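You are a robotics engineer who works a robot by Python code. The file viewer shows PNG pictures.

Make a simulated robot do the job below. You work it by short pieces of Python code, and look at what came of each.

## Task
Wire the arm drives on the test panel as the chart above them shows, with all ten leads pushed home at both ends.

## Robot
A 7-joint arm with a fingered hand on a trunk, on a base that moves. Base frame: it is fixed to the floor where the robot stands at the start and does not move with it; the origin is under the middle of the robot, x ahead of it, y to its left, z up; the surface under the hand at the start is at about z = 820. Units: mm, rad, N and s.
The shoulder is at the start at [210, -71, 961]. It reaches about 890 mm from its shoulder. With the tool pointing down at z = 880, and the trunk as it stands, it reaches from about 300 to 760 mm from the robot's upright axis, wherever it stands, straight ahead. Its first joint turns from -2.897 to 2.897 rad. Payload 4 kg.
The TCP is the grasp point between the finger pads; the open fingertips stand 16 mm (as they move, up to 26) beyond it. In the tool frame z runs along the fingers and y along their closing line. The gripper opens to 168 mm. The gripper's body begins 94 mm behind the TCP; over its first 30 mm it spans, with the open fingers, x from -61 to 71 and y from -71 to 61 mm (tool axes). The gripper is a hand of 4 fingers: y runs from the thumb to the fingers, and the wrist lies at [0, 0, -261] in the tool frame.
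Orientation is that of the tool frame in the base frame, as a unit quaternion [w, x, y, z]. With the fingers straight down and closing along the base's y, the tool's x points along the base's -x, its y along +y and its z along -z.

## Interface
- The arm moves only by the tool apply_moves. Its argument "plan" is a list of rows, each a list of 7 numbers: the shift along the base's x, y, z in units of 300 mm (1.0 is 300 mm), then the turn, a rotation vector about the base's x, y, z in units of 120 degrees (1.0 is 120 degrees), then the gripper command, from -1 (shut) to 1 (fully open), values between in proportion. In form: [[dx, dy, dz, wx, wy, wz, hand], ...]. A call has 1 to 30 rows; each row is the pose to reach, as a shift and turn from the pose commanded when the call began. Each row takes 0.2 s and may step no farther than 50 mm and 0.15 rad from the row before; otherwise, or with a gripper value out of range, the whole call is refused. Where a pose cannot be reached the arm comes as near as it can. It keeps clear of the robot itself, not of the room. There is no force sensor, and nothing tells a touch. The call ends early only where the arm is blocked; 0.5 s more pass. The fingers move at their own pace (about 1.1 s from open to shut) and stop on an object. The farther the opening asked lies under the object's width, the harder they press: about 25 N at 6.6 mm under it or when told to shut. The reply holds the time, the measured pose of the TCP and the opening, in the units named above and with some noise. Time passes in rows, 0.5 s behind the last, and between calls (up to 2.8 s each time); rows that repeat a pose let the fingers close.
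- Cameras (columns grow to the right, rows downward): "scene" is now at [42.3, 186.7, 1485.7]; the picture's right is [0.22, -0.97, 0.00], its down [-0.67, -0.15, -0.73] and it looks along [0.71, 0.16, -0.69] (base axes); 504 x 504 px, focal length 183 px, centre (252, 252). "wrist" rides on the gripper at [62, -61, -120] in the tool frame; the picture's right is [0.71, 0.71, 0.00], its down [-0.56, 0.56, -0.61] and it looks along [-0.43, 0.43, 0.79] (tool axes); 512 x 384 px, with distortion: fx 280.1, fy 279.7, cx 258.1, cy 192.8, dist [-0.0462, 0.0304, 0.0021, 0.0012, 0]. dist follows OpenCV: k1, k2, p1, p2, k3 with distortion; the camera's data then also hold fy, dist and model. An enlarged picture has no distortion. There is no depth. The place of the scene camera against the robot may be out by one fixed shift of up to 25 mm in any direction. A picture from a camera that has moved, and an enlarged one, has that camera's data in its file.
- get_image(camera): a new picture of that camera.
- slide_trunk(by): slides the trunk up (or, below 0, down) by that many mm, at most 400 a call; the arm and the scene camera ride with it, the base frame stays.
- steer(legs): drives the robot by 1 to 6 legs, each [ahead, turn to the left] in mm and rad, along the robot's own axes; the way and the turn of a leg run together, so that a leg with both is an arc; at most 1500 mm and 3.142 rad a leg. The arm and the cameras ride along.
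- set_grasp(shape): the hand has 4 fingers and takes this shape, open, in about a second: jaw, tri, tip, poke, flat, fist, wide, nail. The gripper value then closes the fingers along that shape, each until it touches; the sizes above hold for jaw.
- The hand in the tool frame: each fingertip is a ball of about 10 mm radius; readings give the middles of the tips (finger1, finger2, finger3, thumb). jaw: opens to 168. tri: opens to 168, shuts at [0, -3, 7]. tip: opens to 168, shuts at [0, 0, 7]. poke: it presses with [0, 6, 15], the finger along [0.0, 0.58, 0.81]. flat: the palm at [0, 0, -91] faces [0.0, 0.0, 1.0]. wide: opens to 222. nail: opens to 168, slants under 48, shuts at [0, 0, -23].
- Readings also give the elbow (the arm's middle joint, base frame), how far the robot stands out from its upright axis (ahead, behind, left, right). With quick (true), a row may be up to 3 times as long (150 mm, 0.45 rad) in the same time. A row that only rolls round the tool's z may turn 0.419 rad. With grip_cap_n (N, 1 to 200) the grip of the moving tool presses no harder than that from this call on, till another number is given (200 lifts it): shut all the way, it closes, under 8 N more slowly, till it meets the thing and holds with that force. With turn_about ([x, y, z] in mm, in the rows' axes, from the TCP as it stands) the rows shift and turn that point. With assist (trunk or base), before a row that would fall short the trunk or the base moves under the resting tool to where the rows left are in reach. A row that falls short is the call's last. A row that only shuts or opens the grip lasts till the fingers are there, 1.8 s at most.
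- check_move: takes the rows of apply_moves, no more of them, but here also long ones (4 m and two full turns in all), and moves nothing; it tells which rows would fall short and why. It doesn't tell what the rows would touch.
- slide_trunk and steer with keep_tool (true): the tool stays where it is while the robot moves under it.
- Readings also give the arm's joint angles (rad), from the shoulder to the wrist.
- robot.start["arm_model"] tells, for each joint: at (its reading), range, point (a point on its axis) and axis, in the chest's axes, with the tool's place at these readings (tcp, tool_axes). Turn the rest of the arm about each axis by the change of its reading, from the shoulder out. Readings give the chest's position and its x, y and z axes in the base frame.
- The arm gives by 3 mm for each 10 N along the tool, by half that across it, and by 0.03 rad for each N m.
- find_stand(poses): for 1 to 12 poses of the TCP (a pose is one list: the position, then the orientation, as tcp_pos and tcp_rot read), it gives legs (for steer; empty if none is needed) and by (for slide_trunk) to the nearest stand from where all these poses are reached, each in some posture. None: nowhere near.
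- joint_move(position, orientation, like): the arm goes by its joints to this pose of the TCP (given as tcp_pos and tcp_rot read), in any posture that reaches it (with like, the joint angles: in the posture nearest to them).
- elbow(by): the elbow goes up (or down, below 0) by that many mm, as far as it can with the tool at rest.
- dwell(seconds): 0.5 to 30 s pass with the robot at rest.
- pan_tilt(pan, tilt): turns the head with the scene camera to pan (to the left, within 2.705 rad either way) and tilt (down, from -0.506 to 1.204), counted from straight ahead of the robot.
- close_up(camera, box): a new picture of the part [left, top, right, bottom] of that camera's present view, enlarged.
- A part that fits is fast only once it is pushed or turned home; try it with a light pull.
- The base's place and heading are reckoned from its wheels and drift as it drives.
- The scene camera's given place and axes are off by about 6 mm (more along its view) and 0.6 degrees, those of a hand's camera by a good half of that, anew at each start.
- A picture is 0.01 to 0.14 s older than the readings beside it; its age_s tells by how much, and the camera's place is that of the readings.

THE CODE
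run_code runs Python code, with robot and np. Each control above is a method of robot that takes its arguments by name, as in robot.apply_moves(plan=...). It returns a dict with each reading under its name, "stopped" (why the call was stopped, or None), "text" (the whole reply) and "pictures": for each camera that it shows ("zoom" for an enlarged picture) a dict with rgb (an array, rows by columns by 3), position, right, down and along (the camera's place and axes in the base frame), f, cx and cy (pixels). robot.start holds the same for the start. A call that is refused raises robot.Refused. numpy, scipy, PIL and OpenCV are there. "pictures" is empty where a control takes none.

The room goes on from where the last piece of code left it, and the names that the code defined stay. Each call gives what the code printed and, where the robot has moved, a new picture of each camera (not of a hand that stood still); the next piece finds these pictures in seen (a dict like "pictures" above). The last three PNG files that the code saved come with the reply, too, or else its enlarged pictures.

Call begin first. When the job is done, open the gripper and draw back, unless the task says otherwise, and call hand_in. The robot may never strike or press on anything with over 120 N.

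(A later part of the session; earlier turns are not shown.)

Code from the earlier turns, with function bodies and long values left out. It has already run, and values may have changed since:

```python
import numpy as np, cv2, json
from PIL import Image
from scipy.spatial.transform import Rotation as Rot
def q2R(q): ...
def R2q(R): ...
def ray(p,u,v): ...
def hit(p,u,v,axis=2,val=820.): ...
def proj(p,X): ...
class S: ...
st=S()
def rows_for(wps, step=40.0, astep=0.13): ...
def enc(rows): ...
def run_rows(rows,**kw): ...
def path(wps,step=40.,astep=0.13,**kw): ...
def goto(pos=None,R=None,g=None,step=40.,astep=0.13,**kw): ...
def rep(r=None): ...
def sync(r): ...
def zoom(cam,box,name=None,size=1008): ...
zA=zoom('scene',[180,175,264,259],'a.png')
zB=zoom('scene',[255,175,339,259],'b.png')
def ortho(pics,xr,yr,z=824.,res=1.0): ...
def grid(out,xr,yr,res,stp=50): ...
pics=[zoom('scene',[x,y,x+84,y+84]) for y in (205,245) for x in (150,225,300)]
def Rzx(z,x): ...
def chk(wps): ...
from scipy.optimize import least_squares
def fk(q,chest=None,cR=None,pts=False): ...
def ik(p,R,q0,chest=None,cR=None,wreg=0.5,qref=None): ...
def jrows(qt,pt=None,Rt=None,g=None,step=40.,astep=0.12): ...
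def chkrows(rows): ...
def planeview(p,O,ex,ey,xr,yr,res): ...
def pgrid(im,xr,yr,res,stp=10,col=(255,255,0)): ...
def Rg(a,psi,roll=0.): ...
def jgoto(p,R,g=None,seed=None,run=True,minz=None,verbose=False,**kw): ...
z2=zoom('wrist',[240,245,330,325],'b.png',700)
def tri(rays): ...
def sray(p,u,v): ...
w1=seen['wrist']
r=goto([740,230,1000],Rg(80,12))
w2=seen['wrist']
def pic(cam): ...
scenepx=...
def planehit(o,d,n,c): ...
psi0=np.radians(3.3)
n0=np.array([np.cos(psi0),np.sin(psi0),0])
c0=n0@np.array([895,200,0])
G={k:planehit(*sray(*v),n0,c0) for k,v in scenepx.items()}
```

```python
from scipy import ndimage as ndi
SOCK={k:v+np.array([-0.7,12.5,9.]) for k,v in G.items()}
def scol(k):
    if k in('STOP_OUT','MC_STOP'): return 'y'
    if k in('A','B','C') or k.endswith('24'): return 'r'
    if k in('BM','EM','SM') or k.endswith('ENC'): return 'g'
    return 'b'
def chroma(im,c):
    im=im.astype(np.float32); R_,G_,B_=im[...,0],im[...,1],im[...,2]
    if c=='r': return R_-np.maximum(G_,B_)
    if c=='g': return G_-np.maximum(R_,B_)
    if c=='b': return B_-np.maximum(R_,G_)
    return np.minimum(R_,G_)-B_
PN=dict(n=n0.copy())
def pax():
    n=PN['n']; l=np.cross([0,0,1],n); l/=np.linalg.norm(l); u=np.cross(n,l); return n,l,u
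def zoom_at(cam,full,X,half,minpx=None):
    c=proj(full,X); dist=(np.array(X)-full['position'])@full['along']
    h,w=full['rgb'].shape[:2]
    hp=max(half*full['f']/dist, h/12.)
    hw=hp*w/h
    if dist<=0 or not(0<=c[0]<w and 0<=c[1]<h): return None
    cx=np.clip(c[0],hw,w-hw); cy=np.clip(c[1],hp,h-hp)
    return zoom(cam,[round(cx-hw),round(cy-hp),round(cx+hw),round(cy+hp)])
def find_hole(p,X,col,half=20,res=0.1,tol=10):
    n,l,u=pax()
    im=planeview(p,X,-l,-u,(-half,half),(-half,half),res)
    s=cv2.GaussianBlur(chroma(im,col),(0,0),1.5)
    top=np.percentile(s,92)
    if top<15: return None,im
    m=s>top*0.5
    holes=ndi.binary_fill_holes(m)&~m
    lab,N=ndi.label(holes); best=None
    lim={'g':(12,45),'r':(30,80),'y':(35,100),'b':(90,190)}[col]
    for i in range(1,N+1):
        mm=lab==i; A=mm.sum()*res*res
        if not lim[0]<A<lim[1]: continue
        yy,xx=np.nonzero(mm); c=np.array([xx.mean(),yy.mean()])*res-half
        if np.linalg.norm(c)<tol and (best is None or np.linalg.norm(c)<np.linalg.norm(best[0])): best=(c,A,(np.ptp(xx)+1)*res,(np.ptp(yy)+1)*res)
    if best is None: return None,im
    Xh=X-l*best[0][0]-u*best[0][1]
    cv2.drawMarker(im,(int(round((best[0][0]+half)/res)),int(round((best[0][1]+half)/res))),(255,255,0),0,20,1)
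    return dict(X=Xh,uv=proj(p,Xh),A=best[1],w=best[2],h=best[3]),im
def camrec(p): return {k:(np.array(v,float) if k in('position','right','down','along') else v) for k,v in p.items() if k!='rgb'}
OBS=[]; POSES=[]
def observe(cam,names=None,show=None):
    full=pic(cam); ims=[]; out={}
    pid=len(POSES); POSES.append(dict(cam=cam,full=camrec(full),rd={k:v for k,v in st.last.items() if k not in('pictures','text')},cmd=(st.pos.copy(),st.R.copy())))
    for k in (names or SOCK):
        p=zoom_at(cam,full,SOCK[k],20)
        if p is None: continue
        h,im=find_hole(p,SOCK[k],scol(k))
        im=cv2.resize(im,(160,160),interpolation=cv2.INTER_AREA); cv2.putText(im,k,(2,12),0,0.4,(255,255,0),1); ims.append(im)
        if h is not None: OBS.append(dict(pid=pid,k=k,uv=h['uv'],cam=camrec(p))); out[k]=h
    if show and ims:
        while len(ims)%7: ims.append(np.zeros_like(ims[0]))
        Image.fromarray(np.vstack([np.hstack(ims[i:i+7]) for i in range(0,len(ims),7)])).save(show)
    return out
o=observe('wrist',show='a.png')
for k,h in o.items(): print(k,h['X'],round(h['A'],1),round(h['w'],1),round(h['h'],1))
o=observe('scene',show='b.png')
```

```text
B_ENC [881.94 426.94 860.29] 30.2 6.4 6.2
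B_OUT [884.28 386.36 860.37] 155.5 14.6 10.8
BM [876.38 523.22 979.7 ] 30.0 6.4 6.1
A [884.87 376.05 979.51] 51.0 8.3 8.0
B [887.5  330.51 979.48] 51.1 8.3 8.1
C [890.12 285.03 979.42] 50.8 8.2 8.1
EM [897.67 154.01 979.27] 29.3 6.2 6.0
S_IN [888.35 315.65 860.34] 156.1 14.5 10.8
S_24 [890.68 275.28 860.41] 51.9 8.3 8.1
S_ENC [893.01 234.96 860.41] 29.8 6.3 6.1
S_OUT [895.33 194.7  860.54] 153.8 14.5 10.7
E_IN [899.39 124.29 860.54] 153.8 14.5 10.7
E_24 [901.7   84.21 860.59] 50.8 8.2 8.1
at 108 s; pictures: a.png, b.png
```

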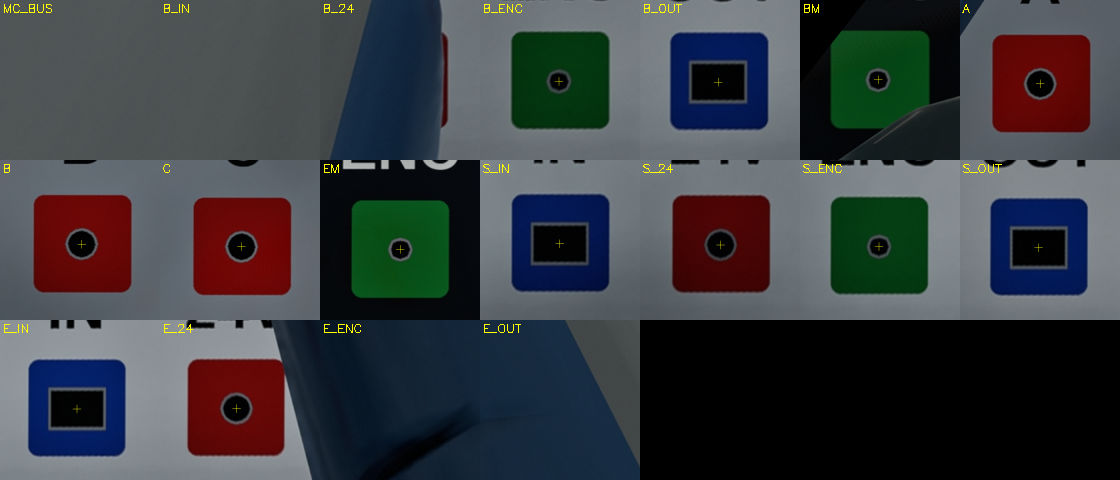

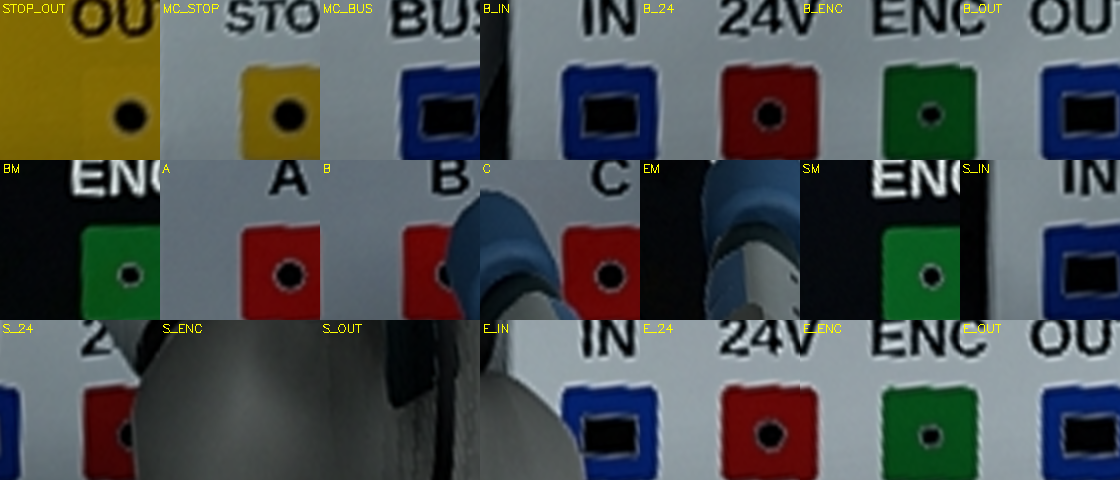

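```python
CAL=dict(wrist=np.zeros(6),scene=np.zeros(6))
def Rc_of(p): 
    M=np.stack([p['right'],p['down'],p['along']],1).astype(float); U,_,Vt=np.linalg.svd(M); return U@Vt
sc=pic('scene'); CAL['scene'][:3]=Rc_of(sc).T@np.array([-0.7,12.5,9.])
def applycal(p,c):
    q=dict(p); M=Rc_of(p); q['position']=np.array(p['position'])+M@c[:3]; M=M@Rot.from_rotvec(c[3:6]).as_matrix()
    q['right'],q['down'],q['along']=M[:,0],M[:,1],M[:,2]; q['raw']=camrec(p); return q
def pic(cam): return applycal(robot.get_image(camera=cam)['pictures'][cam],CAL[cam])
def zoom(cam,box,name=None,size=1008):
    r=robot.close_up(camera=cam,box=[int(b) for b in box]); p=applycal(r['pictures']['zoom'],CAL[cam])
    if name:
        im=Image.fromarray(p['rgb']); s=size/im.width
        im.resize((size,int(round(im.height*s))),Image.LANCZOS).save(name); p['scale']=s
    return p
def observe(cam,names=None,show=None):
    full=pic(cam); ims=[]; out={}
    pid=len(POSES); POSES.append(dict(cam=cam,full=full['raw'],rd={k:v for k,v in st.last.items() if k not in('pictures','text')},cmd=(st.pos.copy(),st.R.copy())))
    for k in (names or SOCK):
        p=zoom_at(cam,full,SOCK[k],20)
        if p is None: continue
        h,im=find_hole(p,SOCK[k],scol(k))
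        im=cv2.resize(im,(160,160),interpolation=cv2.INTER_AREA); cv2.putText(im,k,(2,12),0,0.4,(255,255,0),1); ims.append(im)
        if h is not None: OBS.append(dict(pid=pid,k=k,uv=h['uv'],cam=p['raw'])); out[k]=h
    if show and ims:
        while len(ims)%7: ims.append(np.zeros_like(ims[0]))
        Image.fromarray(np.vstack([np.hstack(ims[i:i+7]) for i in range(0,len(ims),7)])).save(show)
    return out
import time
t0=time.time()
o=observe('scene'); print('scene',len(o),time.time()-t0)
poses=[([760,330,1000],Rg(75,25)),([780,300,990],Rg(55,10,-20)),([790,200,1010],Rg(50,-10,-15)),([760,150,980],Rg(85,5,-30)),([770,50,1040],Rg(70,-15,0)),([760,20,970],Rg(65,15,15)),([700,100,1080],Rg(70,20,0)),([790,150,1080],Rg(45,0,10)),([740,250,1100],Rg(80,25,-20))]
for p_,R_ in poses:
    t=chk([(p_,R_,1)])
    if not t.startswith('every'): print(p_,t[:150]); continue
    goto(p_,R_,1); st.last=robot.dwell(seconds=0.5)
    o=observe('wrist'); print(p_,len(o),round(time.time()-t0)); rep()
```

```text
scene 15 13.133895874023438
[760, 330, 1000] 12 25
t 109.4 tcp [760.5, 330.1, 1000.1] err [0.5 0.1 0.1] rerr(deg) [0.11 0.04 0.05] open 167.6 q [0.672, -1.494, 0.784, 1.316, 0.38, -0.232, 2.552] elbow [333.9, 49.1, 1177.8]
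[780, 300, 990] 9 38
t 111.2 tcp [781.5, 299.1, 990.6] err [ 1.5 -0.9  0.6] rerr(deg) [ 0.08 -0.07 -0.13] open 167.6 q [0.367, -1.187, 0.747, 1.124, 0.557, 0.361, 2.197] elbow [355.4, 88.7, 1187.5]
[790, 200, 1010] 8 49
t 113.0 tcp [789.7, 199.1, 1007.8] err [-0.3 -0.9 -2.2] rerr(deg) [-0.08  0.04  0.09] open 167.6 q [0.291, -1.054, 0.728, 1.025, 0.833, 0.586, 2.269] elbow [362.9, 89.4, 1191.2]
[760, 150, 980] 8 58
t 115.2 tcp [760.1, 148.1, 978.8] err [ 0.1 -1.9 -1.2] rerr(deg) [0.03 0.06 0.08] open 167.6 q [0.852, -1.632, 0.796, 1.623, 0.838, -0.545, 2.428] elbow [321.7, 24.3, 1175.7]
[770, 50, 1040] 5 69
t 117.4 tcp [771.5, 48.2, 1038.0] err [ 1.5 -1.8 -2. ] rerr(deg) [ 0.26 -0.2   0.25] open 167.6 q [0.817, -1.522, 0.599, 1.443, 0.883, 0.059, 2.744] elbow [308.5, -5.5, 1213.2]
[760, 20, 970] 7 84
t 119.1 tcp [760.0, 20.1, 970.2] err [0.  0.1 0.2] rerr(deg) [-0.07  0.2   0.  ] open 167.6 q [1.173, -1.442, 0.56, 1.637, 0.007, -0.187, 2.621] elbow [288.5, -108.1, 1220.0]
[700, 100, 1080] 14 100
t 121.1 tcp [700.6, 98.8, 1079.1] err [ 0.6 -1.2 -0.9] rerr(deg) [ 0.03  0.35 -0.23] open 167.6 q [1.14, -1.618, 0.276, 1.738, 0.126, -0.087, 2.416] elbow [220.9, -101.7, 1259.6]
[790, 150, 1080] 10 113
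t 123.0 tcp [789.3, 150.6, 1079.7] err [-0.7  0.6 -0.3] rerr(deg) [0.21 0.17 0.18] open 167.6 q [0.429, -1.031, 0.606, 0.909, 0.63, 0.834, 2.489] elbow [358.4, 32.3, 1213.2]
[740, 250, 1100] 12 129
t 125.7 tcp [740.6, 249.7, 1099.4] err [ 0.6 -0.3 -0.6] rerr(deg) [0.12 0.05 0.11] open 167.6 q [0.901, -1.613, 0.532, 1.454, 0.278, -0.225, 2.122] elbow [287.6, -23.8, 1224.3]
at 126 s; pictures: scene, wrist, 358_zoom.png, 359_zoom.png, 360_zoom.png
```

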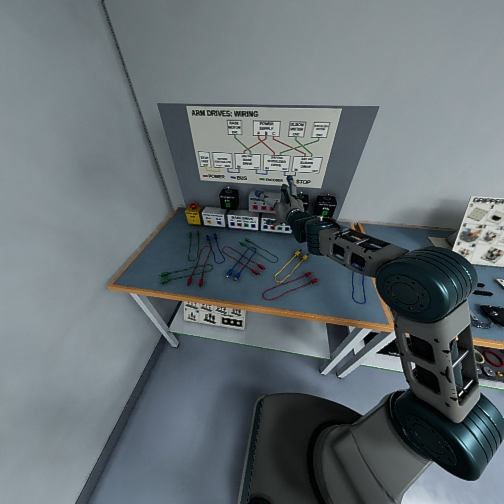

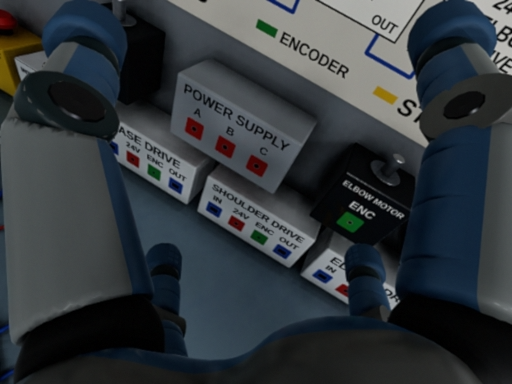

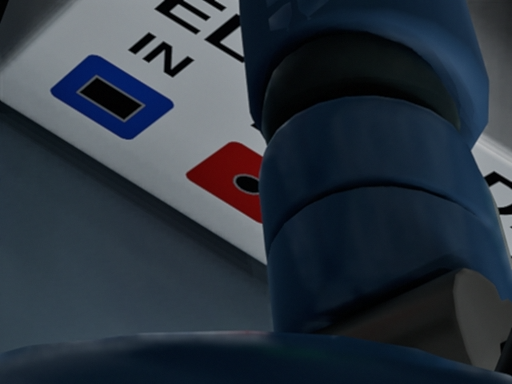

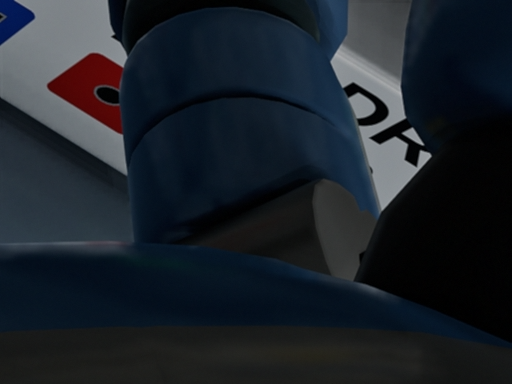

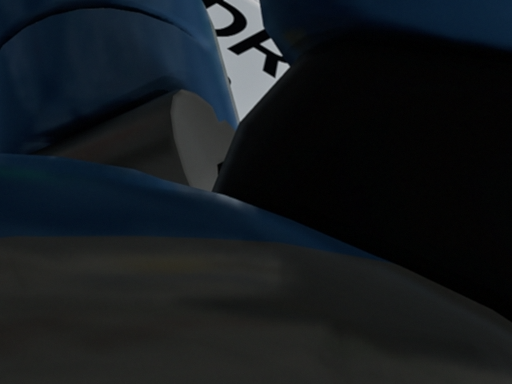

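```python
names=list(SOCK); 
def bundle(mode='rd',sp=0.7,sr=np.radians(0.15),verbose=True):
    wp=sorted({o['pid'] for o in OBS if POSES[o['pid']]['cam']=='wrist'}); sps=sorted({o['pid'] for o in OBS if POSES[o['pid']]['cam']=='scene'})
    nS=len(names)
    def unpack(x):
        cw=x[:6]; cs=x[6:12]; pl=x[12:16]; ys=x[16:16+nS]; dp=x[16+nS:].reshape(-1,6)
        n=np.array([np.cos(pl[0]),np.sin(pl[0]),0]); l=np.array([-n[1],n[0],0])
        S_={k:n*pl[1]+l*ys[i]+np.array([0,0,pl[3] if k in('A','B','C','BM','EM','SM') else pl[2]]) for i,k in enumerate(names)}
        return cw,cs,S_,dp,n
    def f(x):
        cw,cs,S_,dp,n=unpack(x); res=[]
        for o in OBS:
            P=POSES[o['pid']]
            if P['cam']=='wrist':
                c=applycal(o['cam'],cw); d=dp[wp.index(o['pid'])]; tc=np.array(P['rd']['tcp_pos'])
                X=Rot.from_rotvec(-d[3:]).apply(S_[o['k']]-tc-d[:3])+tc
            else: c=applycal(o['cam'],cs); X=S_[o['k']]
            res+=list((proj(c,X)-o['uv'])/0.3)
        res+=list((dp[:,:3]/sp).ravel())+list((dp[:,3:]/sr).ravel())+list(cw[:3]/4)+list(cw[3:]/0.007)+list(cs[:3]/20)+list(cs[3:]/0.012)
        return np.array(res)
    l0=np.array([-n0[1],n0[0],0])
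    x0=np.r_[CAL['wrist'],CAL['scene'],psi0,c0,861,980,[SOCK[k]@l0 for k in names],np.zeros(6*len(wp))]
    s=least_squares(f,x0,x_scale='jac',loss='soft_l1',f_scale=2)
    cw,cs,S_,dp,n=unpack(s.x)
    r=s.fun[:2*len(OBS)].reshape(-1,2)*0.3
    if verbose:
        print('rms px',np.sqrt((r**2).mean()),'max',np.abs(r).max()); print('cw',cw[:3],np.degrees(cw[3:]),'cs',cs[:3],np.degrees(cs[3:])); print('plane',np.degrees(s.x[12]),s.x[13:16]); print(dict(zip(names,np.round(s.x[16:16+nS],2))))
        C=np.linalg.inv(s.jac.T@s.jac); print('sd',np.sqrt(np.diag(C))[:16]*np.r_[1,1,1,57,57,57,1,1,1,57,57,57,57,1,1,1])
        for i,pid in enumerate(wp):
            P=POSES[pid]; e=np.array(P['rd']['tcp_pos'])-P['cmd'][0]; er=np.degrees(Rot.from_matrix(q2R(P['rd']['tcp_rot'])@P['cmd'][1].T).as_rotvec())
            print(pid,'true-read',dp[i,:3],np.degrees(dp[i,3:]),'| true-cmd',dp[i,:3]+e,np.degrees(dp[i,3:])+er)
    return cw,cs,S_,n,s
OBS=[o for o in OBS if o['pid']!=1]
cw,cs,S_,n_,sol=bundle()
Image.fromarray(np.zeros((8,8,3),np.uint8)).save('a.png')
```

```text
rms px 0.10027588680536043 max 0.31900663633305726
cw [-3.64 -0.51  2.78] [-0.12 -0.06 -0.18] cs [-12.17  -7.14   7.27] [ 0.07 -0.17 -0.  ]
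plane 3.7126647185592443 [905.71 860.58 978.53]
{'STOP_OUT': np.float64(685.48), 'MC_STOP': np.float64(590.54), 'MC_BUS': np.float64(530.54), 'B_IN': np.float64(450.65), 'B_24': np.float64(410.69), 'B_ENC': np.float64(370.67), 'B_OUT': np.float64(330.69), 'BM': np.float64(465.64), 'A': np.float64(320.7), 'B': np.float64(275.71), 'C': np.float64(230.74), 'EM': np.float64(100.75), 'SM': np.float64(-29.23), 'S_IN': np.float64(260.74), 'S_24': np.float64(220.73), 'S_ENC': np.float64(180.75), 'S_OUT': np.float64(140.77), 'E_IN': np.float64(70.78), 'E_24': np.float64(30.8), 'E_ENC': np.float64(-9.18), 'E_OUT': np.float64(-49.15)}
sd [0.85 0.77 0.93 0.06 0.07 0.1  2.25 2.66 2.13 0.15 0.12 0.08 0.11 0.97 0.84 0.8 ]
0 true-read [0.47 0.13 0.11] [-0.09 -0.01  0.  ] | true-cmd [ 0.27 -0.37  0.61] [-0.21  0.16  0.07]
3 true-read [ 0.26 -0.27 -0.54] [-0.03 -0.04  0.03] | true-cmd [ 0.76 -0.17 -0.44] [ 0.08 -0.01  0.07]
4 true-read [-0.38  0.19 -0.71] [ 0.02 -0.05 -0.02] | true-cmd [ 1.12 -0.71 -0.11] [ 0.1  -0.12 -0.15]
5 true-read [-0.07  0.57  1.19] [ 0.03  0.02 -0.05] | true-cmd [-0.37 -0.33 -1.01] [-0.05  0.06  0.04]
6 true-read [0.14 0.06 0.25] [-0.04 -0.    0.06] | true-cmd [ 0.24 -1.84 -0.95] [-0.    0.06  0.14]
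7 true-read [ 0.45 -0.29 -1.09] [-0.03  0.04  0.06] | true-cmd [ 1.95 -2.09 -3.09] [ 0.23 -0.16  0.32]
8 true-read [-0.47 -0.2   1.04] [ 0.08 -0.03 -0.02] | true-cmd [-0.47 -0.1   1.24] [ 0.01  0.17 -0.02]
9 true-read [ 0.36 -0.34  0.82] [ 0.04 -0.01  0.03] | true-cmd [ 0.96 -1.54 -0.08] [ 0.07  0.34 -0.2 ]
10 true-read [-0.48 -0.2  -0.52] [-0.04  0.06 -0.07] | true-cmd [-1.18  0.4  -0.82] [0.17 0.23 0.12]
11 true-read [-0.3   0.36 -0.33] [ 0.    0.06 -0.04] | true-cmd [ 0.3   0.06 -0.93] [0.12 0.11 0.07]
at 126 s; pictures: a.png
```

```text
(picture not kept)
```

```python
CAL['wrist']=cw.copy(); CAL['scene']=cs.copy()
SY=dict(STOP_OUT=685,MC_STOP=590,MC_BUS=530,B_IN=450,B_24=410,B_ENC=370,B_OUT=330,BM=465,A=320,B=275,C=230,EM=100,SM=-30,S_IN=260,S_24=220,S_ENC=180,S_OUT=140,E_IN=70,E_24=30,E_ENC=-10,E_OUT=-50)
UP=('A','B','C','BM','EM','SM')
PF=dict(psi=sol.x[12],c=sol.x[13],y0=0.73,z0=sol.x[14])
def setpanel():
    global SOCK
    n=np.array([np.cos(PF['psi']),np.sin(PF['psi']),0]); PN['n']=n; l=np.array([-n[1],n[0],0])
    SOCK={k:n*PF['c']+l*(y+PF['y0'])+np.array([0,0,PF['z0']+(118 if k in UP else 0)]) for k,y in SY.items()}
setpanel()
def P2B(X,Y,z):
    n,l,u=pax(); return n*(PF['c']+X)+l*(PF['y0']+Y)+np.array([0,0,z])
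def B2P(p):
    n,l,u=pax(); p=np.array(p); return np.array([p@n-PF['c'],p@l-PF['y0'],p[2]])
y1=hit(applycal(z2,cw),*((np.array([195,250])+.5)/z2['scale']-.5),2,832); y2=hit(applycal(z2,cw),*((np.array([410,400])+.5)/z2['scale']-.5),2,832); print(y1,y2)
VY=[]
for p_,R_ in [(y1+[0,-15,75],Rg(55,0)),(y1+[-30,30,70],Rg(70,-35)),(y1+[-25,-50,80],Rg(65,30))]:
    t=chk([(p_,R_,0.2)])
    if not t.startswith('every'): print(p_,t[:150]); continue
    goto(p_,R_,0.2); st.last=robot.dwell(seconds=0.5)
    f=pic('wrist'); VY.append((f,zoom_at('wrist',f,y1,30)))
    Image.fromarray(VY[-1][1]['rgb']).resize((1024,768),Image.LANCZOS).save('abc'[len(VY)-1]+'.png')
```

```text
[742.17 131.46 832.  ] [725.17  95.13 832.  ]
at 133 s; pictures: scene, wrist, a.png, b.png, c.png
```

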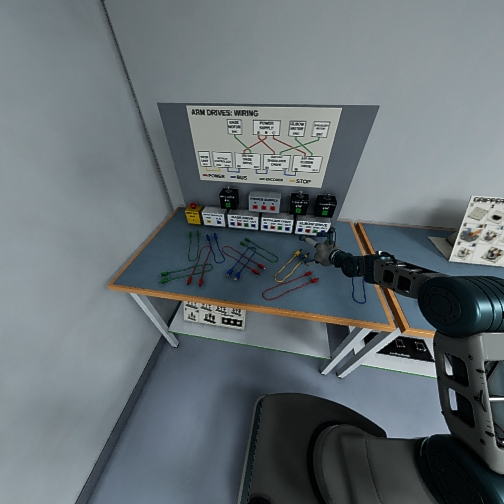

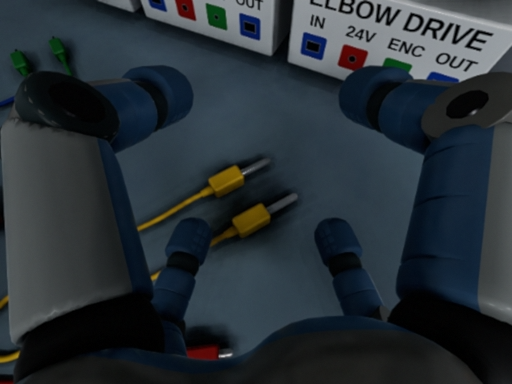

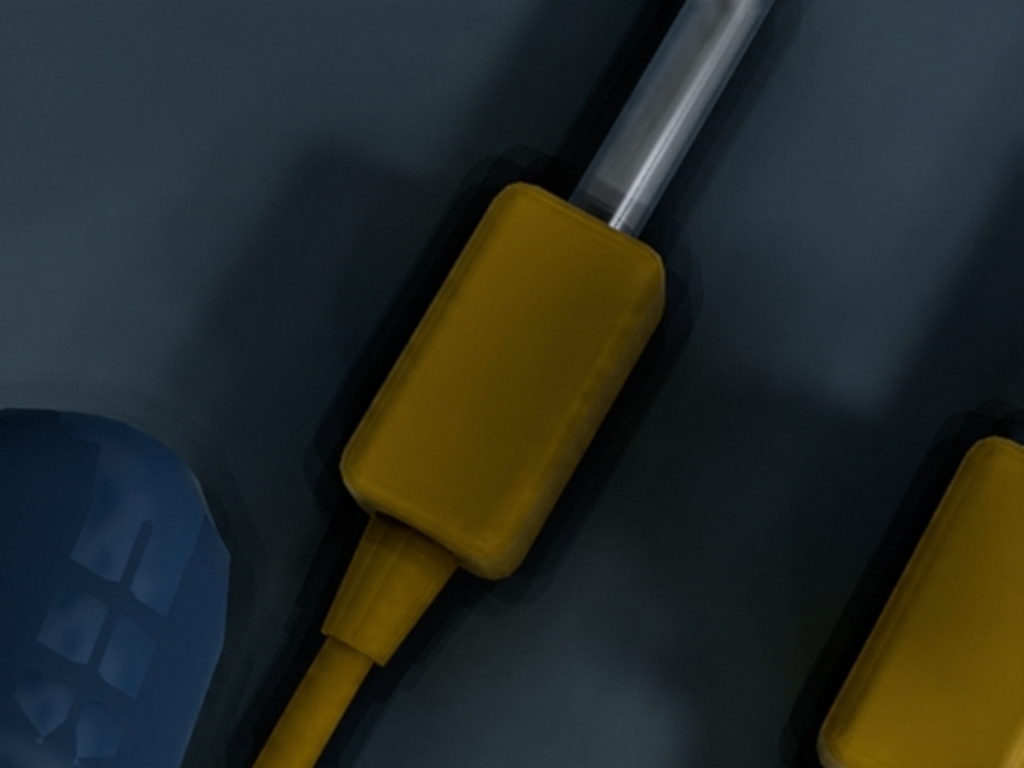

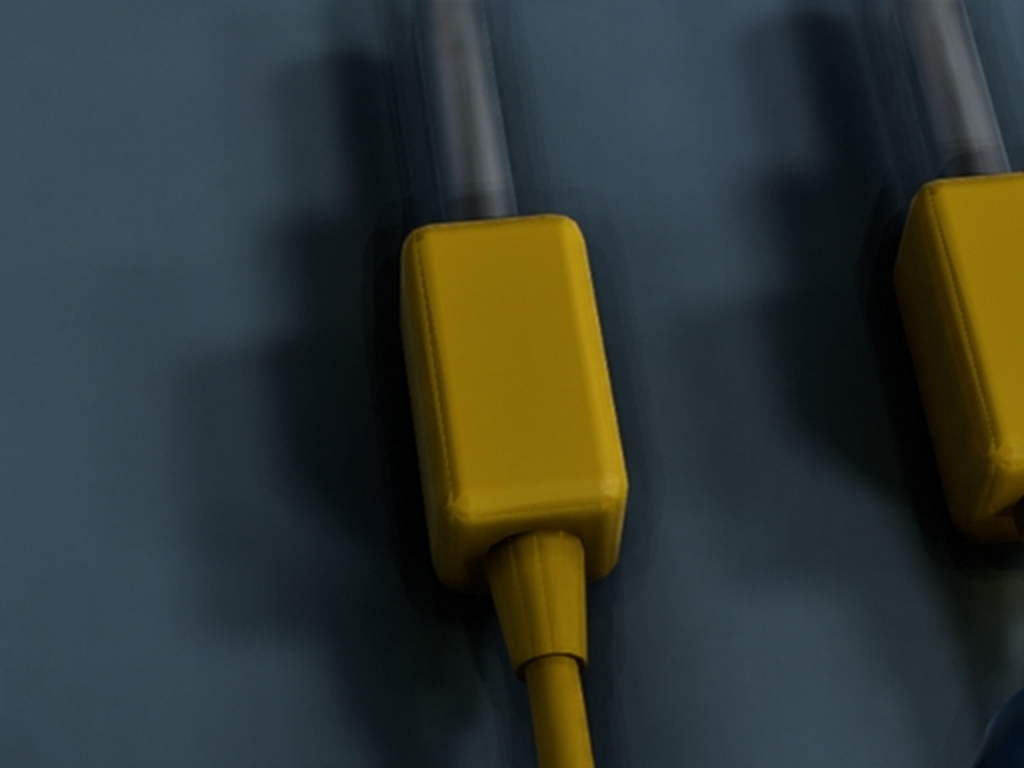

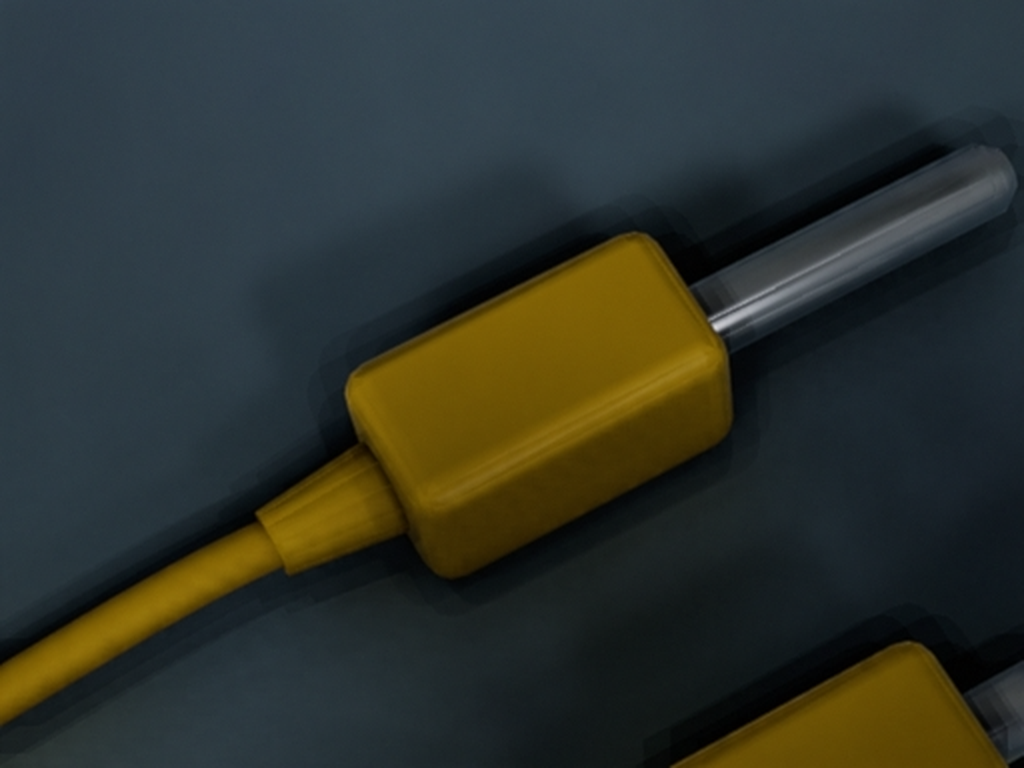

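```python
from scipy.spatial import ConvexHull
import itertools
DIM={'y':dict(L=24,W=13,H=13,rb=2,r1=3.7,r2=2.6,Lr=10,Lp=24,pw=6.35,ph=6.35)}
SG=np.array(list(itertools.product([-1,1],repeat=3)),float)
def feat(im,c):
    im=im.astype(np.float32); R_,G_,B_=im[...,0],im[...,1],im[...,2]
    if c=='r': return R_-1.0*(G_+B_)/2*1.3
    if c=='g': return G_-0.5*R_-0.9*B_
    if c=='b': return B_-1.6*G_
    return (R_+G_)/2-1.3*B_
def mpts(S_,N_,kind,d):
    # body points: kind 0 ; cone points: kind 1 (S_[:,0]=t along the cone)
    half=np.array([d['L'],d['W'],d['H']])/2-d['rb']
    Pb=S_*half+np.array([-d['L']/2,0,0])+N_*d['rb']
    t=S_[:,0]; Pc=N_*(d['r1']+(d['r2']-d['r1'])*t)[:,None]; Pc=Pc.copy(); Pc[:,0]=-d['L']-t*d['Lr']
    return np.where(kind[:,None]==0,Pb,Pc)
def silh(p,pos,R,d,ds=0.8,cone=True):
    o=R.T@(np.array(p['position'])-pos)
    half=np.array([d['L'],d['W'],d['H']])/2-d['rb']; C=SG*half+np.array([-d['L']/2,0,0])
    uv=proj(p,C@R.T+pos); hv=ConvexHull(uv).vertices; cen=C.mean(0)
    S_=[];N_=[];K=[]; ns=[]
    for i in range(len(hv)):
        a,b=hv[i],hv[(i+1)%len(hv)]
        n=np.cross(C[b]-C[a],C[a]-o); n/=np.linalg.norm(n)
        if n@(C[a]-cen)<0: n=-n
        ns.append(n)
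        v=(C[a]+C[b])/2-o; v/=np.linalg.norm(v)
        m=max(1,int(np.linalg.norm(np.cross(C[b]-C[a],v))/ds))
        for t in (np.arange(m)+.5)/m: S_.append(SG[a]*(1-t)+SG[b]*t); N_.append(n); K.append(0)
    for i in range(len(hv)):
        n1,n2=ns[i-1],ns[i]; ang=np.arccos(np.clip(n1@n2,-1,1)); m=int(ang*d['rb']/ds+0.5)
        for t in (np.arange(m)+.5)/max(m,1):
            n=n1*(1-t)+n2*t; S_.append(SG[hv[i]]); N_.append(n/np.linalg.norm(n)); K.append(0)
    if cone:
        n=np.cross([1,0,0],np.array([-d['L'],0,0])-o); n/=np.linalg.norm(n)
        for sg in (1,-1):
            for t in np.arange(0.25,0.9,ds/d['Lr']): S_.append(np.array([t,0,0])); N_.append(sg*n); K.append(1)
    S_,N_,K=np.array(S_),np.array(N_),np.array(K)
    P=mpts(S_,N_,K,d); u0=proj(p,P@R.T+pos); u1=proj(p,(P+0.1*N_)@R.T+pos); nn=u1-u0; nn/=np.linalg.norm(nn,axis=1)[:,None]
    return S_,N_,K,u0,nn
def edges(F,u0,nn,rng_,thr):
    ts=np.arange(-rng_-4,rng_+4.01,0.5); tt=np.stack([-nn[:,1],nn[:,0]],1)
    prof=0
    for w in (-2,0,2):
        X=(u0[:,None,:]+ts[None,:,None]*nn[:,None,:]+w*tt[:,None,:]).astype(np.float32)
        prof=prof+cv2.remap(F,X[...,0],X[...,1],cv2.INTER_LINEAR,borderMode=cv2.BORDER_REPLICATE)/3
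    h,w=F.shape; inb=(u0[:,0]>4)&(u0[:,0]<w-5)&(u0[:,1]>4)&(u0[:,1]<h-5)
    off=np.zeros(len(u0)); ok=np.zeros(len(u0),bool)
    for i in range(len(u0)):
        pr=prof[i]; ins=pr>thr
        cand=[j for j in range(6,len(ts)-7) if ins[j] and not ins[j+1] and ins[j-5:j].all() and not ins[j+1:j+6].any()]
        if not cand or not inb[i]: continue
        j=min(cand,key=lambda j:abs(ts[j]))
        lo=max(j-7,1); hi=min(j+4,len(ts)-2); g=-(pr[lo+1:hi+1]-pr[lo-1:hi-1]); gm=g.max()
        w_=np.clip(g-0.5*gm,0,None)
        if w_.sum()<=0: continue
        off[i]=(w_*ts[lo:hi]).sum()/w_.sum(); ok[i]=True
    return off,ok
THR=dict(y=10,r=10,g=6,b=8)
def fitplug(views,pos,R,c,free=(),prior=None,iters=(20,12,8,5,4,3),dofs=None,maskf=None):
    d=dict(DIM[c]); pos=np.array(pos,float); pos0,R0=pos.copy(),R.copy()
    Fs=[cv2.GaussianBlur(feat(p['rgb'],c),(0,0),0.7) for p in views]
    prior=np.array([50,50,50,30,30,30.]) if prior is None else np.array(prior,float)
    for rg in iters:
        data=[]
        for p,F in zip(views,Fs):
            S_,N_,K,u0,nn=silh(p,pos,R,d); off,ok=edges(F,u0,nn,rg,THR[c])
            if maskf is not None: ok&=maskf(p,u0)
            data.append((p,S_[ok],N_[ok],K[ok],(u0+off[:,None]*nn)[ok],nn[ok],len(ok)))
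        def f(x):
            dd=dict(d); dd.update({k:x[6+i] for i,k in enumerate(free)})
            Rn=R@Rot.from_rotvec(x[3:6]).as_matrix(); pn=pos+x[:3]
            res=[((proj(p,mpts(S_,N_,K,dd)@Rn.T+pn).reshape(-1,2)-tg)*nn).sum(1)/0.5 for p,S_,N_,K,tg,nn,_ in data if len(K)]
            cen=np.array([-d['L']/2,0,0])
            return np.concatenate(res+[R0.T@(pn+Rn@cen-pos0-R0@cen)/prior[:3],np.degrees(Rot.from_matrix(R0.T@Rn).as_rotvec())/prior[3:]])
        def loss(z):
            s2=max(1.,rg/3.)**2; rho=np.empty((3,len(z))); t=1+z/s2
            rho[0]=s2*np.log(t); rho[1]=1/t; rho[2]=-1/t**2/s2
            rho[0,-6:]=z[-6:]; rho[1,-6:]=1; rho[2,-6:]=0; return rho
        s=least_squares(f,np.r_[np.zeros(6),[d[k] for k in free]],loss=loss,x_scale=np.r_[1,1,1,.02,.02,.02,np.ones(len(free))],max_nfev=20)
        pos=pos+s.x[:3]; R=R@Rot.from_rotvec(s.x[3:6]).as_matrix(); d.update({k:float(s.x[6+i]) for i,k in enumerate(free)})
    r=s.fun[:-6]*0.5
    try: sd=np.sqrt(np.diag(np.linalg.inv(s.jac.T@s.jac)))[:6]*np.r_[1,1,1,57.3,57.3,57.3]
    except Exception: sd=np.full(6,np.nan)
    return dict(pos=pos,R=R,d=d,n=len(r),N=sum(x[6] for x in data),med=float(np.median(np.abs(r))) if len(r) else 9,data=data,sd=sd)
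def drawplug(p,pos,R,d,s=2,data=None,im=None,gain=1.3):
    if im is None: im=cv2.resize(np.clip(p['rgb']*gain,0,255).astype(np.uint8),None,fx=s,fy=s,interpolation=cv2.INTER_CUBIC)
    def P(uv): return tuple(int(round(((v+.5)*s-.5)*16)) for v in uv)
    S_,N_,K,u0,nn=silh(p,pos,R,d)
    for u in u0: cv2.circle(im,P(u),16,(255,255,255),-1,cv2.LINE_AA,4)
    if d['pw']==d['ph']:
        th=np.linspace(0,2*np.pi,24,endpoint=False); rp=d['pw']/2; rt=d.get('rt',rp)
        pts=[[0,rp*np.cos(t),rp*np.sin(t)] for t in th]+[[d['Lp']-rt+rt*np.sin(e),(rp-rt+rt*np.cos(e))*np.cos(t),(rp-rt+rt*np.cos(e))*np.sin(t)] for t in th for e in np.linspace(0,np.pi/2,6)]
    else: pts=[[x,y*d['pw']/2,z*d['ph']/2] for x in (0,d['Lp']) for y in(-1,1) for z in(-1,1)]
    uv=proj(p,np.array(pts)@R.T+pos); hv=uv[ConvexHull(uv).vertices]
    for i in range(len(hv)):
        a,b=hv[i-1],hv[i]; m=max(1,int(np.linalg.norm(b-a)/5))
        for t in np.arange(m)/m: cv2.circle(im,P(a+(b-a)*t),12,(255,0,255),-1,cv2.LINE_AA,4)
    if data is not None:
        for u in data[4]: cv2.circle(im,P(u),14,(0,255,255),-1,cv2.LINE_AA,4)
    return im
def Rz(deg): return Rot.from_euler('z',deg,degrees=True).as_matrix()
def ypr(R): return np.degrees(Rot.from_matrix(R).as_euler('ZYX'))
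views=[v[1] for v in VY]
Rp=Rz(-27); pp=np.r_[y1[:2],826.5]+Rp[:,0]*12
ft=fitplug(views,pp,Rp,'y',iters=(30,20,12,8,5))
ft=fitplug(views,ft['pos'],ft['R'],'y',free=('L','W','H','rb','r1','r2'),iters=(12,8,8,6))
print(ft['pos'],ypr(ft['R']),ft['d'],ft['n'],ft['N'],ft['med'])
Image.fromarray(np.hstack([drawplug(v,ft['pos'],ft['R'],ft['d'],1,dt) for v,dt in zip(views,ft['data'])])).save('a.png')
```

```text
[756.57 124.37 825.24] [-30.3   -2.71  -5.46] {'L': 26.127139569957244, 'W': 12.656254877971229, 'H': 18.00466820837418, 'rb': 2.480200125703709, 'r1': 4.20691858803509, 'r2': 3.1222784761748708, 'Lr': 10, 'Lp': 24, 'pw': 6.35, 'ph': 6.35} 229 354 0.4018899955496351
at 133 s; pictures: a.png
```

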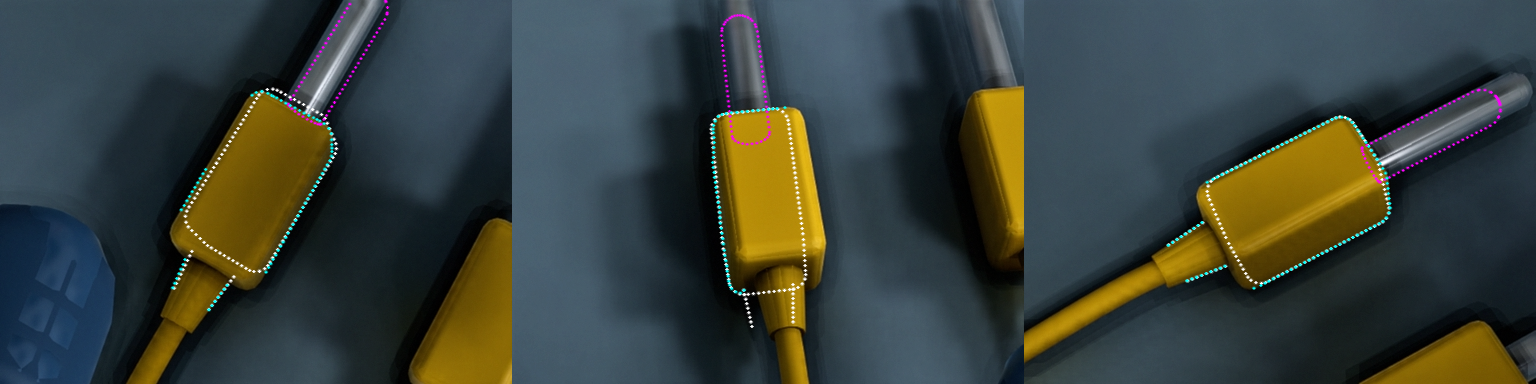

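```python
def fitplug(views,pos,R,c,free=(),prior=None,iters=(20,12,8,5,4,3),maskf=None,vs=None,anchor=None):
    d=dict(DIM[c]); pos=np.array(pos,float); pos0,R0=(pos.copy(),R.copy()) if anchor is None else anchor
    Fs=[cv2.GaussianBlur(feat(p['rgb'],c),(0,0),0.7) for p in views]
    prior=np.array([50,50,50,30,30,30.]) if prior is None else np.array(prior,float)
    nv=len(views) if vs else 0; sh=np.zeros((len(views),3)); nf=len(free); npri=6+3*nv
    for rg in iters:
        data=[]
        for p,F,s_ in zip(views,Fs,sh):
            S_,N_,K,u0,nn=silh(p,pos+s_,R,d); off,ok=edges(F,u0,nn,rg,THR[c])
            if maskf is not None: ok&=maskf(p,u0)
            data.append((p,S_[ok],N_[ok],K[ok],(u0+off[:,None]*nn)[ok],nn[ok],len(ok)))
        def f(x):
            dd=dict(d); dd.update({k:x[6+i] for i,k in enumerate(free)})
            Rn=R@Rot.from_rotvec(x[3:6]).as_matrix(); pn=pos+x[:3]; shn=x[6+nf:].reshape(-1,3) if nv else sh
            res=[((proj(p,mpts(S_,N_,K,dd)@Rn.T+pn+s_).reshape(-1,2)-tg)*nn).sum(1)/0.5 for (p,S_,N_,K,tg,nn,_),s_ in zip(data,shn) if len(K)]
            cen=np.array([-d['L']/2,0,0])
            return np.concatenate(res+[R0.T@(pn+Rn@cen-pos0-R0@cen)/prior[:3],np.degrees(Rot.from_matrix(R0.T@Rn).as_rotvec())/prior[3:],x[6+nf:]/(vs or 1)])
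        def loss(z):
            s2=max(1.,rg/2.)**2; rho=np.empty((3,len(z))); t=1+z/s2
            rho[0]=s2*np.log(t); rho[1]=1/t; rho[2]=0
            rho[0,-npri:]=z[-npri:]; rho[1,-npri:]=1; return rho
        s=least_squares(f,np.r_[np.zeros(6),[d[k] for k in free],sh.ravel()[:3*nv]],loss=loss,x_scale=np.r_[1,1,1,.02,.02,.02,np.ones(nf+3*nv)],max_nfev=15)
        pos=pos+s.x[:3]; R=R@Rot.from_rotvec(s.x[3:6]).as_matrix(); d.update({k:float(s.x[6+i]) for i,k in enumerate(free)})
        if nv: sh=s.x[6+nf:].reshape(-1,3)
    r=s.fun[:-npri]*0.5
    try: sd=np.sqrt(np.diag(np.linalg.inv(s.jac.T@s.jac)))[:6]*np.r_[1,1,1,57.3,57.3,57.3]
    except Exception: sd=np.full(6,np.nan)
    return dict(pos=pos,R=R,d=d,n=len(r),N=sum(x[6] for x in data),med=float(np.median(np.abs(r))) if len(r) else 9,data=data,sd=sd,sh=sh)
def showfit(ft,name='a.png',s=1):
    Image.fromarray(np.hstack([drawplug(dt[0],ft['pos']+sh,ft['R'],ft['d'],s,dt) for dt,sh in zip(ft['data'],ft['sh'])])).save(name)
def pf(ft,dims=False): print('pos',ft['pos'],'ypr',ypr(ft['R']),'n',ft['n'],'/',ft['N'],'med %.2f'%ft['med'],'sd',ft['sd'],({k:round(v,2) for k,v in ft['d'].items()},ft['sh'].ravel()) if dims else '')
DIM['y'].update(L=28,W=16,H=16,Lp=30,r1=4.5,r2=3.1)
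ft=fitplug(views,[756,124,828],Rz(-29),'y',iters=(30,20,12,8,5),vs=0.5); pf(ft,1)
ft=fitplug(views,ft['pos'],ft['R'],'y',free=('L','W','H','rb','r1','r2'),iters=(20,12,8,8,6,4),vs=0.5); pf(ft,1); showfit(ft)
```

```text
pos [762.38 125.14 810.59] ypr [-28.61   0.44  -0.29] n 327 / 385 med 0.49 sd [0.3  0.29 0.33 0.12 0.13 0.04] ({'L': 28, 'W': 16, 'H': 16, 'rb': 2, 'r1': 4.5, 'r2': 3.1, 'Lr': 10, 'Lp': 30, 'pw': 6.35, 'ph': 6.35}, array([-2.5 ,  1.08, -0.16,  0.2 , -6.66,  2.94,  2.3 ,  5.58, -2.79]))
pos [755.55 124.5  827.5 ] ypr [-28.72  -0.05  -0.25] n 334 / 368 med 0.10 sd [0.47 0.29 0.92 0.13 0.11 0.03] ({'L': 27.9, 'W': 14.98, 'H': 14.91, 'rb': 2.61, 'r1': 3.96, 'r2': 2.8, 'Lr': 10, 'Lp': 30, 'pw': 6.35, 'ph': 6.35}, array([-0.4 ,  1.01,  0.74,  0.03, -0.36, -0.04,  0.37, -0.66, -0.69]))
at 133 s; pictures: a.png
```

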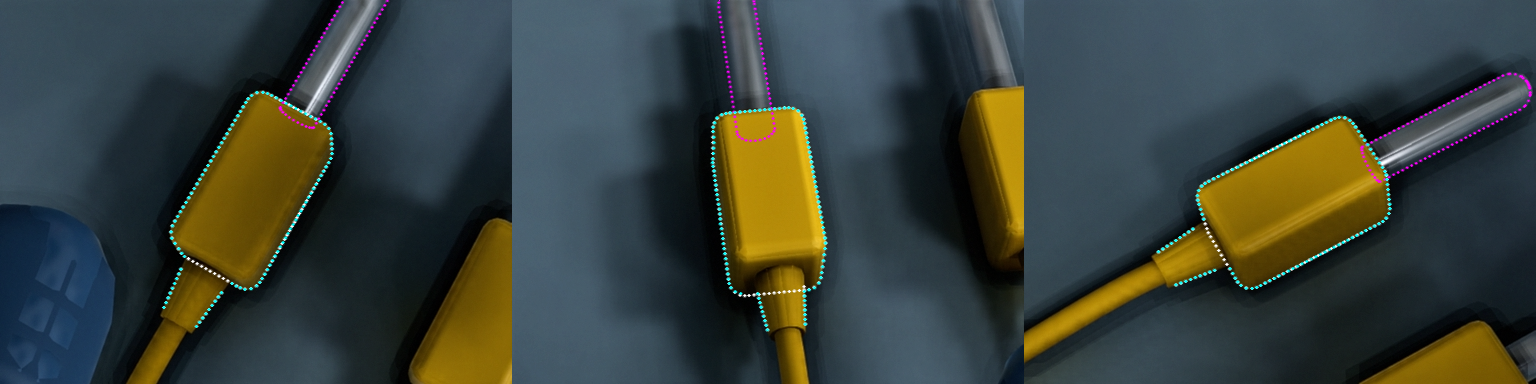

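```python
DIM['y'].update(L=28,W=15,H=15,rb=2.6,r1=3.96,r2=2.8,Lr=10.5)
pics=[applycal(p,cs) for p in pics]
def mapshow(pics,Xr=(-520,10),Yr=(-260,800),res=0.8,z=828,name='a.png'):
    n,l,u=pax(); xs=np.arange(Xr[1],Xr[0],-res); ys=np.arange(Yr[1],Yr[0],-res)
    X,Y=np.meshgrid(xs,ys,indexing='ij'); P=P2B(0,0,z)+X.ravel()[:,None]*n+Y.ravel()[:,None]*l
    out=np.zeros((len(xs),len(ys),3),np.uint8)
    for p in pics:
        uv=proj(p,P).reshape(len(xs),len(ys),2).astype(np.float32); h,w=p['rgb'].shape[:2]
        m=(uv[...,0]>=0)&(uv[...,0]<=w-1)&(uv[...,1]>=0)&(uv[...,1]<=h-1)&((P-p['position'])@p['along']>0).reshape(X.shape)
        out[m]=cv2.remap(p['rgb'],uv[...,0],uv[...,1],cv2.INTER_CUBIC)[m]
    out=grid(np.clip(out*1.4,0,255).astype(np.uint8),Xr,Yr,res)
    if name: Image.fromarray(out).save(name)
    return out
mapshow(pics)
VV={}
for c_,ctr,hd,offs in [('r',[622,70,826],-45,[(55,0),(70,-30),(60,30)]),('b',[728,-130,826],-8,[(55,-10),(70,-45),(65,15)])]:
    VV[c_]=[]; ctr=np.array(ctr,float)
    for a_,ps in offs:
        p_=ctr+[0,0,80]-Rz(ps)[:,0]*(a_-45)*1.8; R_=Rg(a_,ps)
        t=chk([(p_,R_,0.2)])
        if not t.startswith('every'): print(p_,t[:150]); continue
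        goto(p_,R_,0.2); st.last=robot.dwell(seconds=0.5)
        f=pic('wrist'); VV[c_].append((f,zoom_at('wrist',f,ctr,30)))
    Image.fromarray(np.hstack([v[1]['rgb'] for v in VV[c_]])).save({'r':'b','b':'c'}[c_]+'.png')
```

```text
[583.03  92.5  906.  ] would fall short: row 2, 3 (row 2: joint 2, 7 at its end (1 is at the shoulder); short by 11.0 mm and 0.192 rad; another posture of the arm reaches th
at 144 s; pictures: scene, wrist, a.png, b.png, c.png
```

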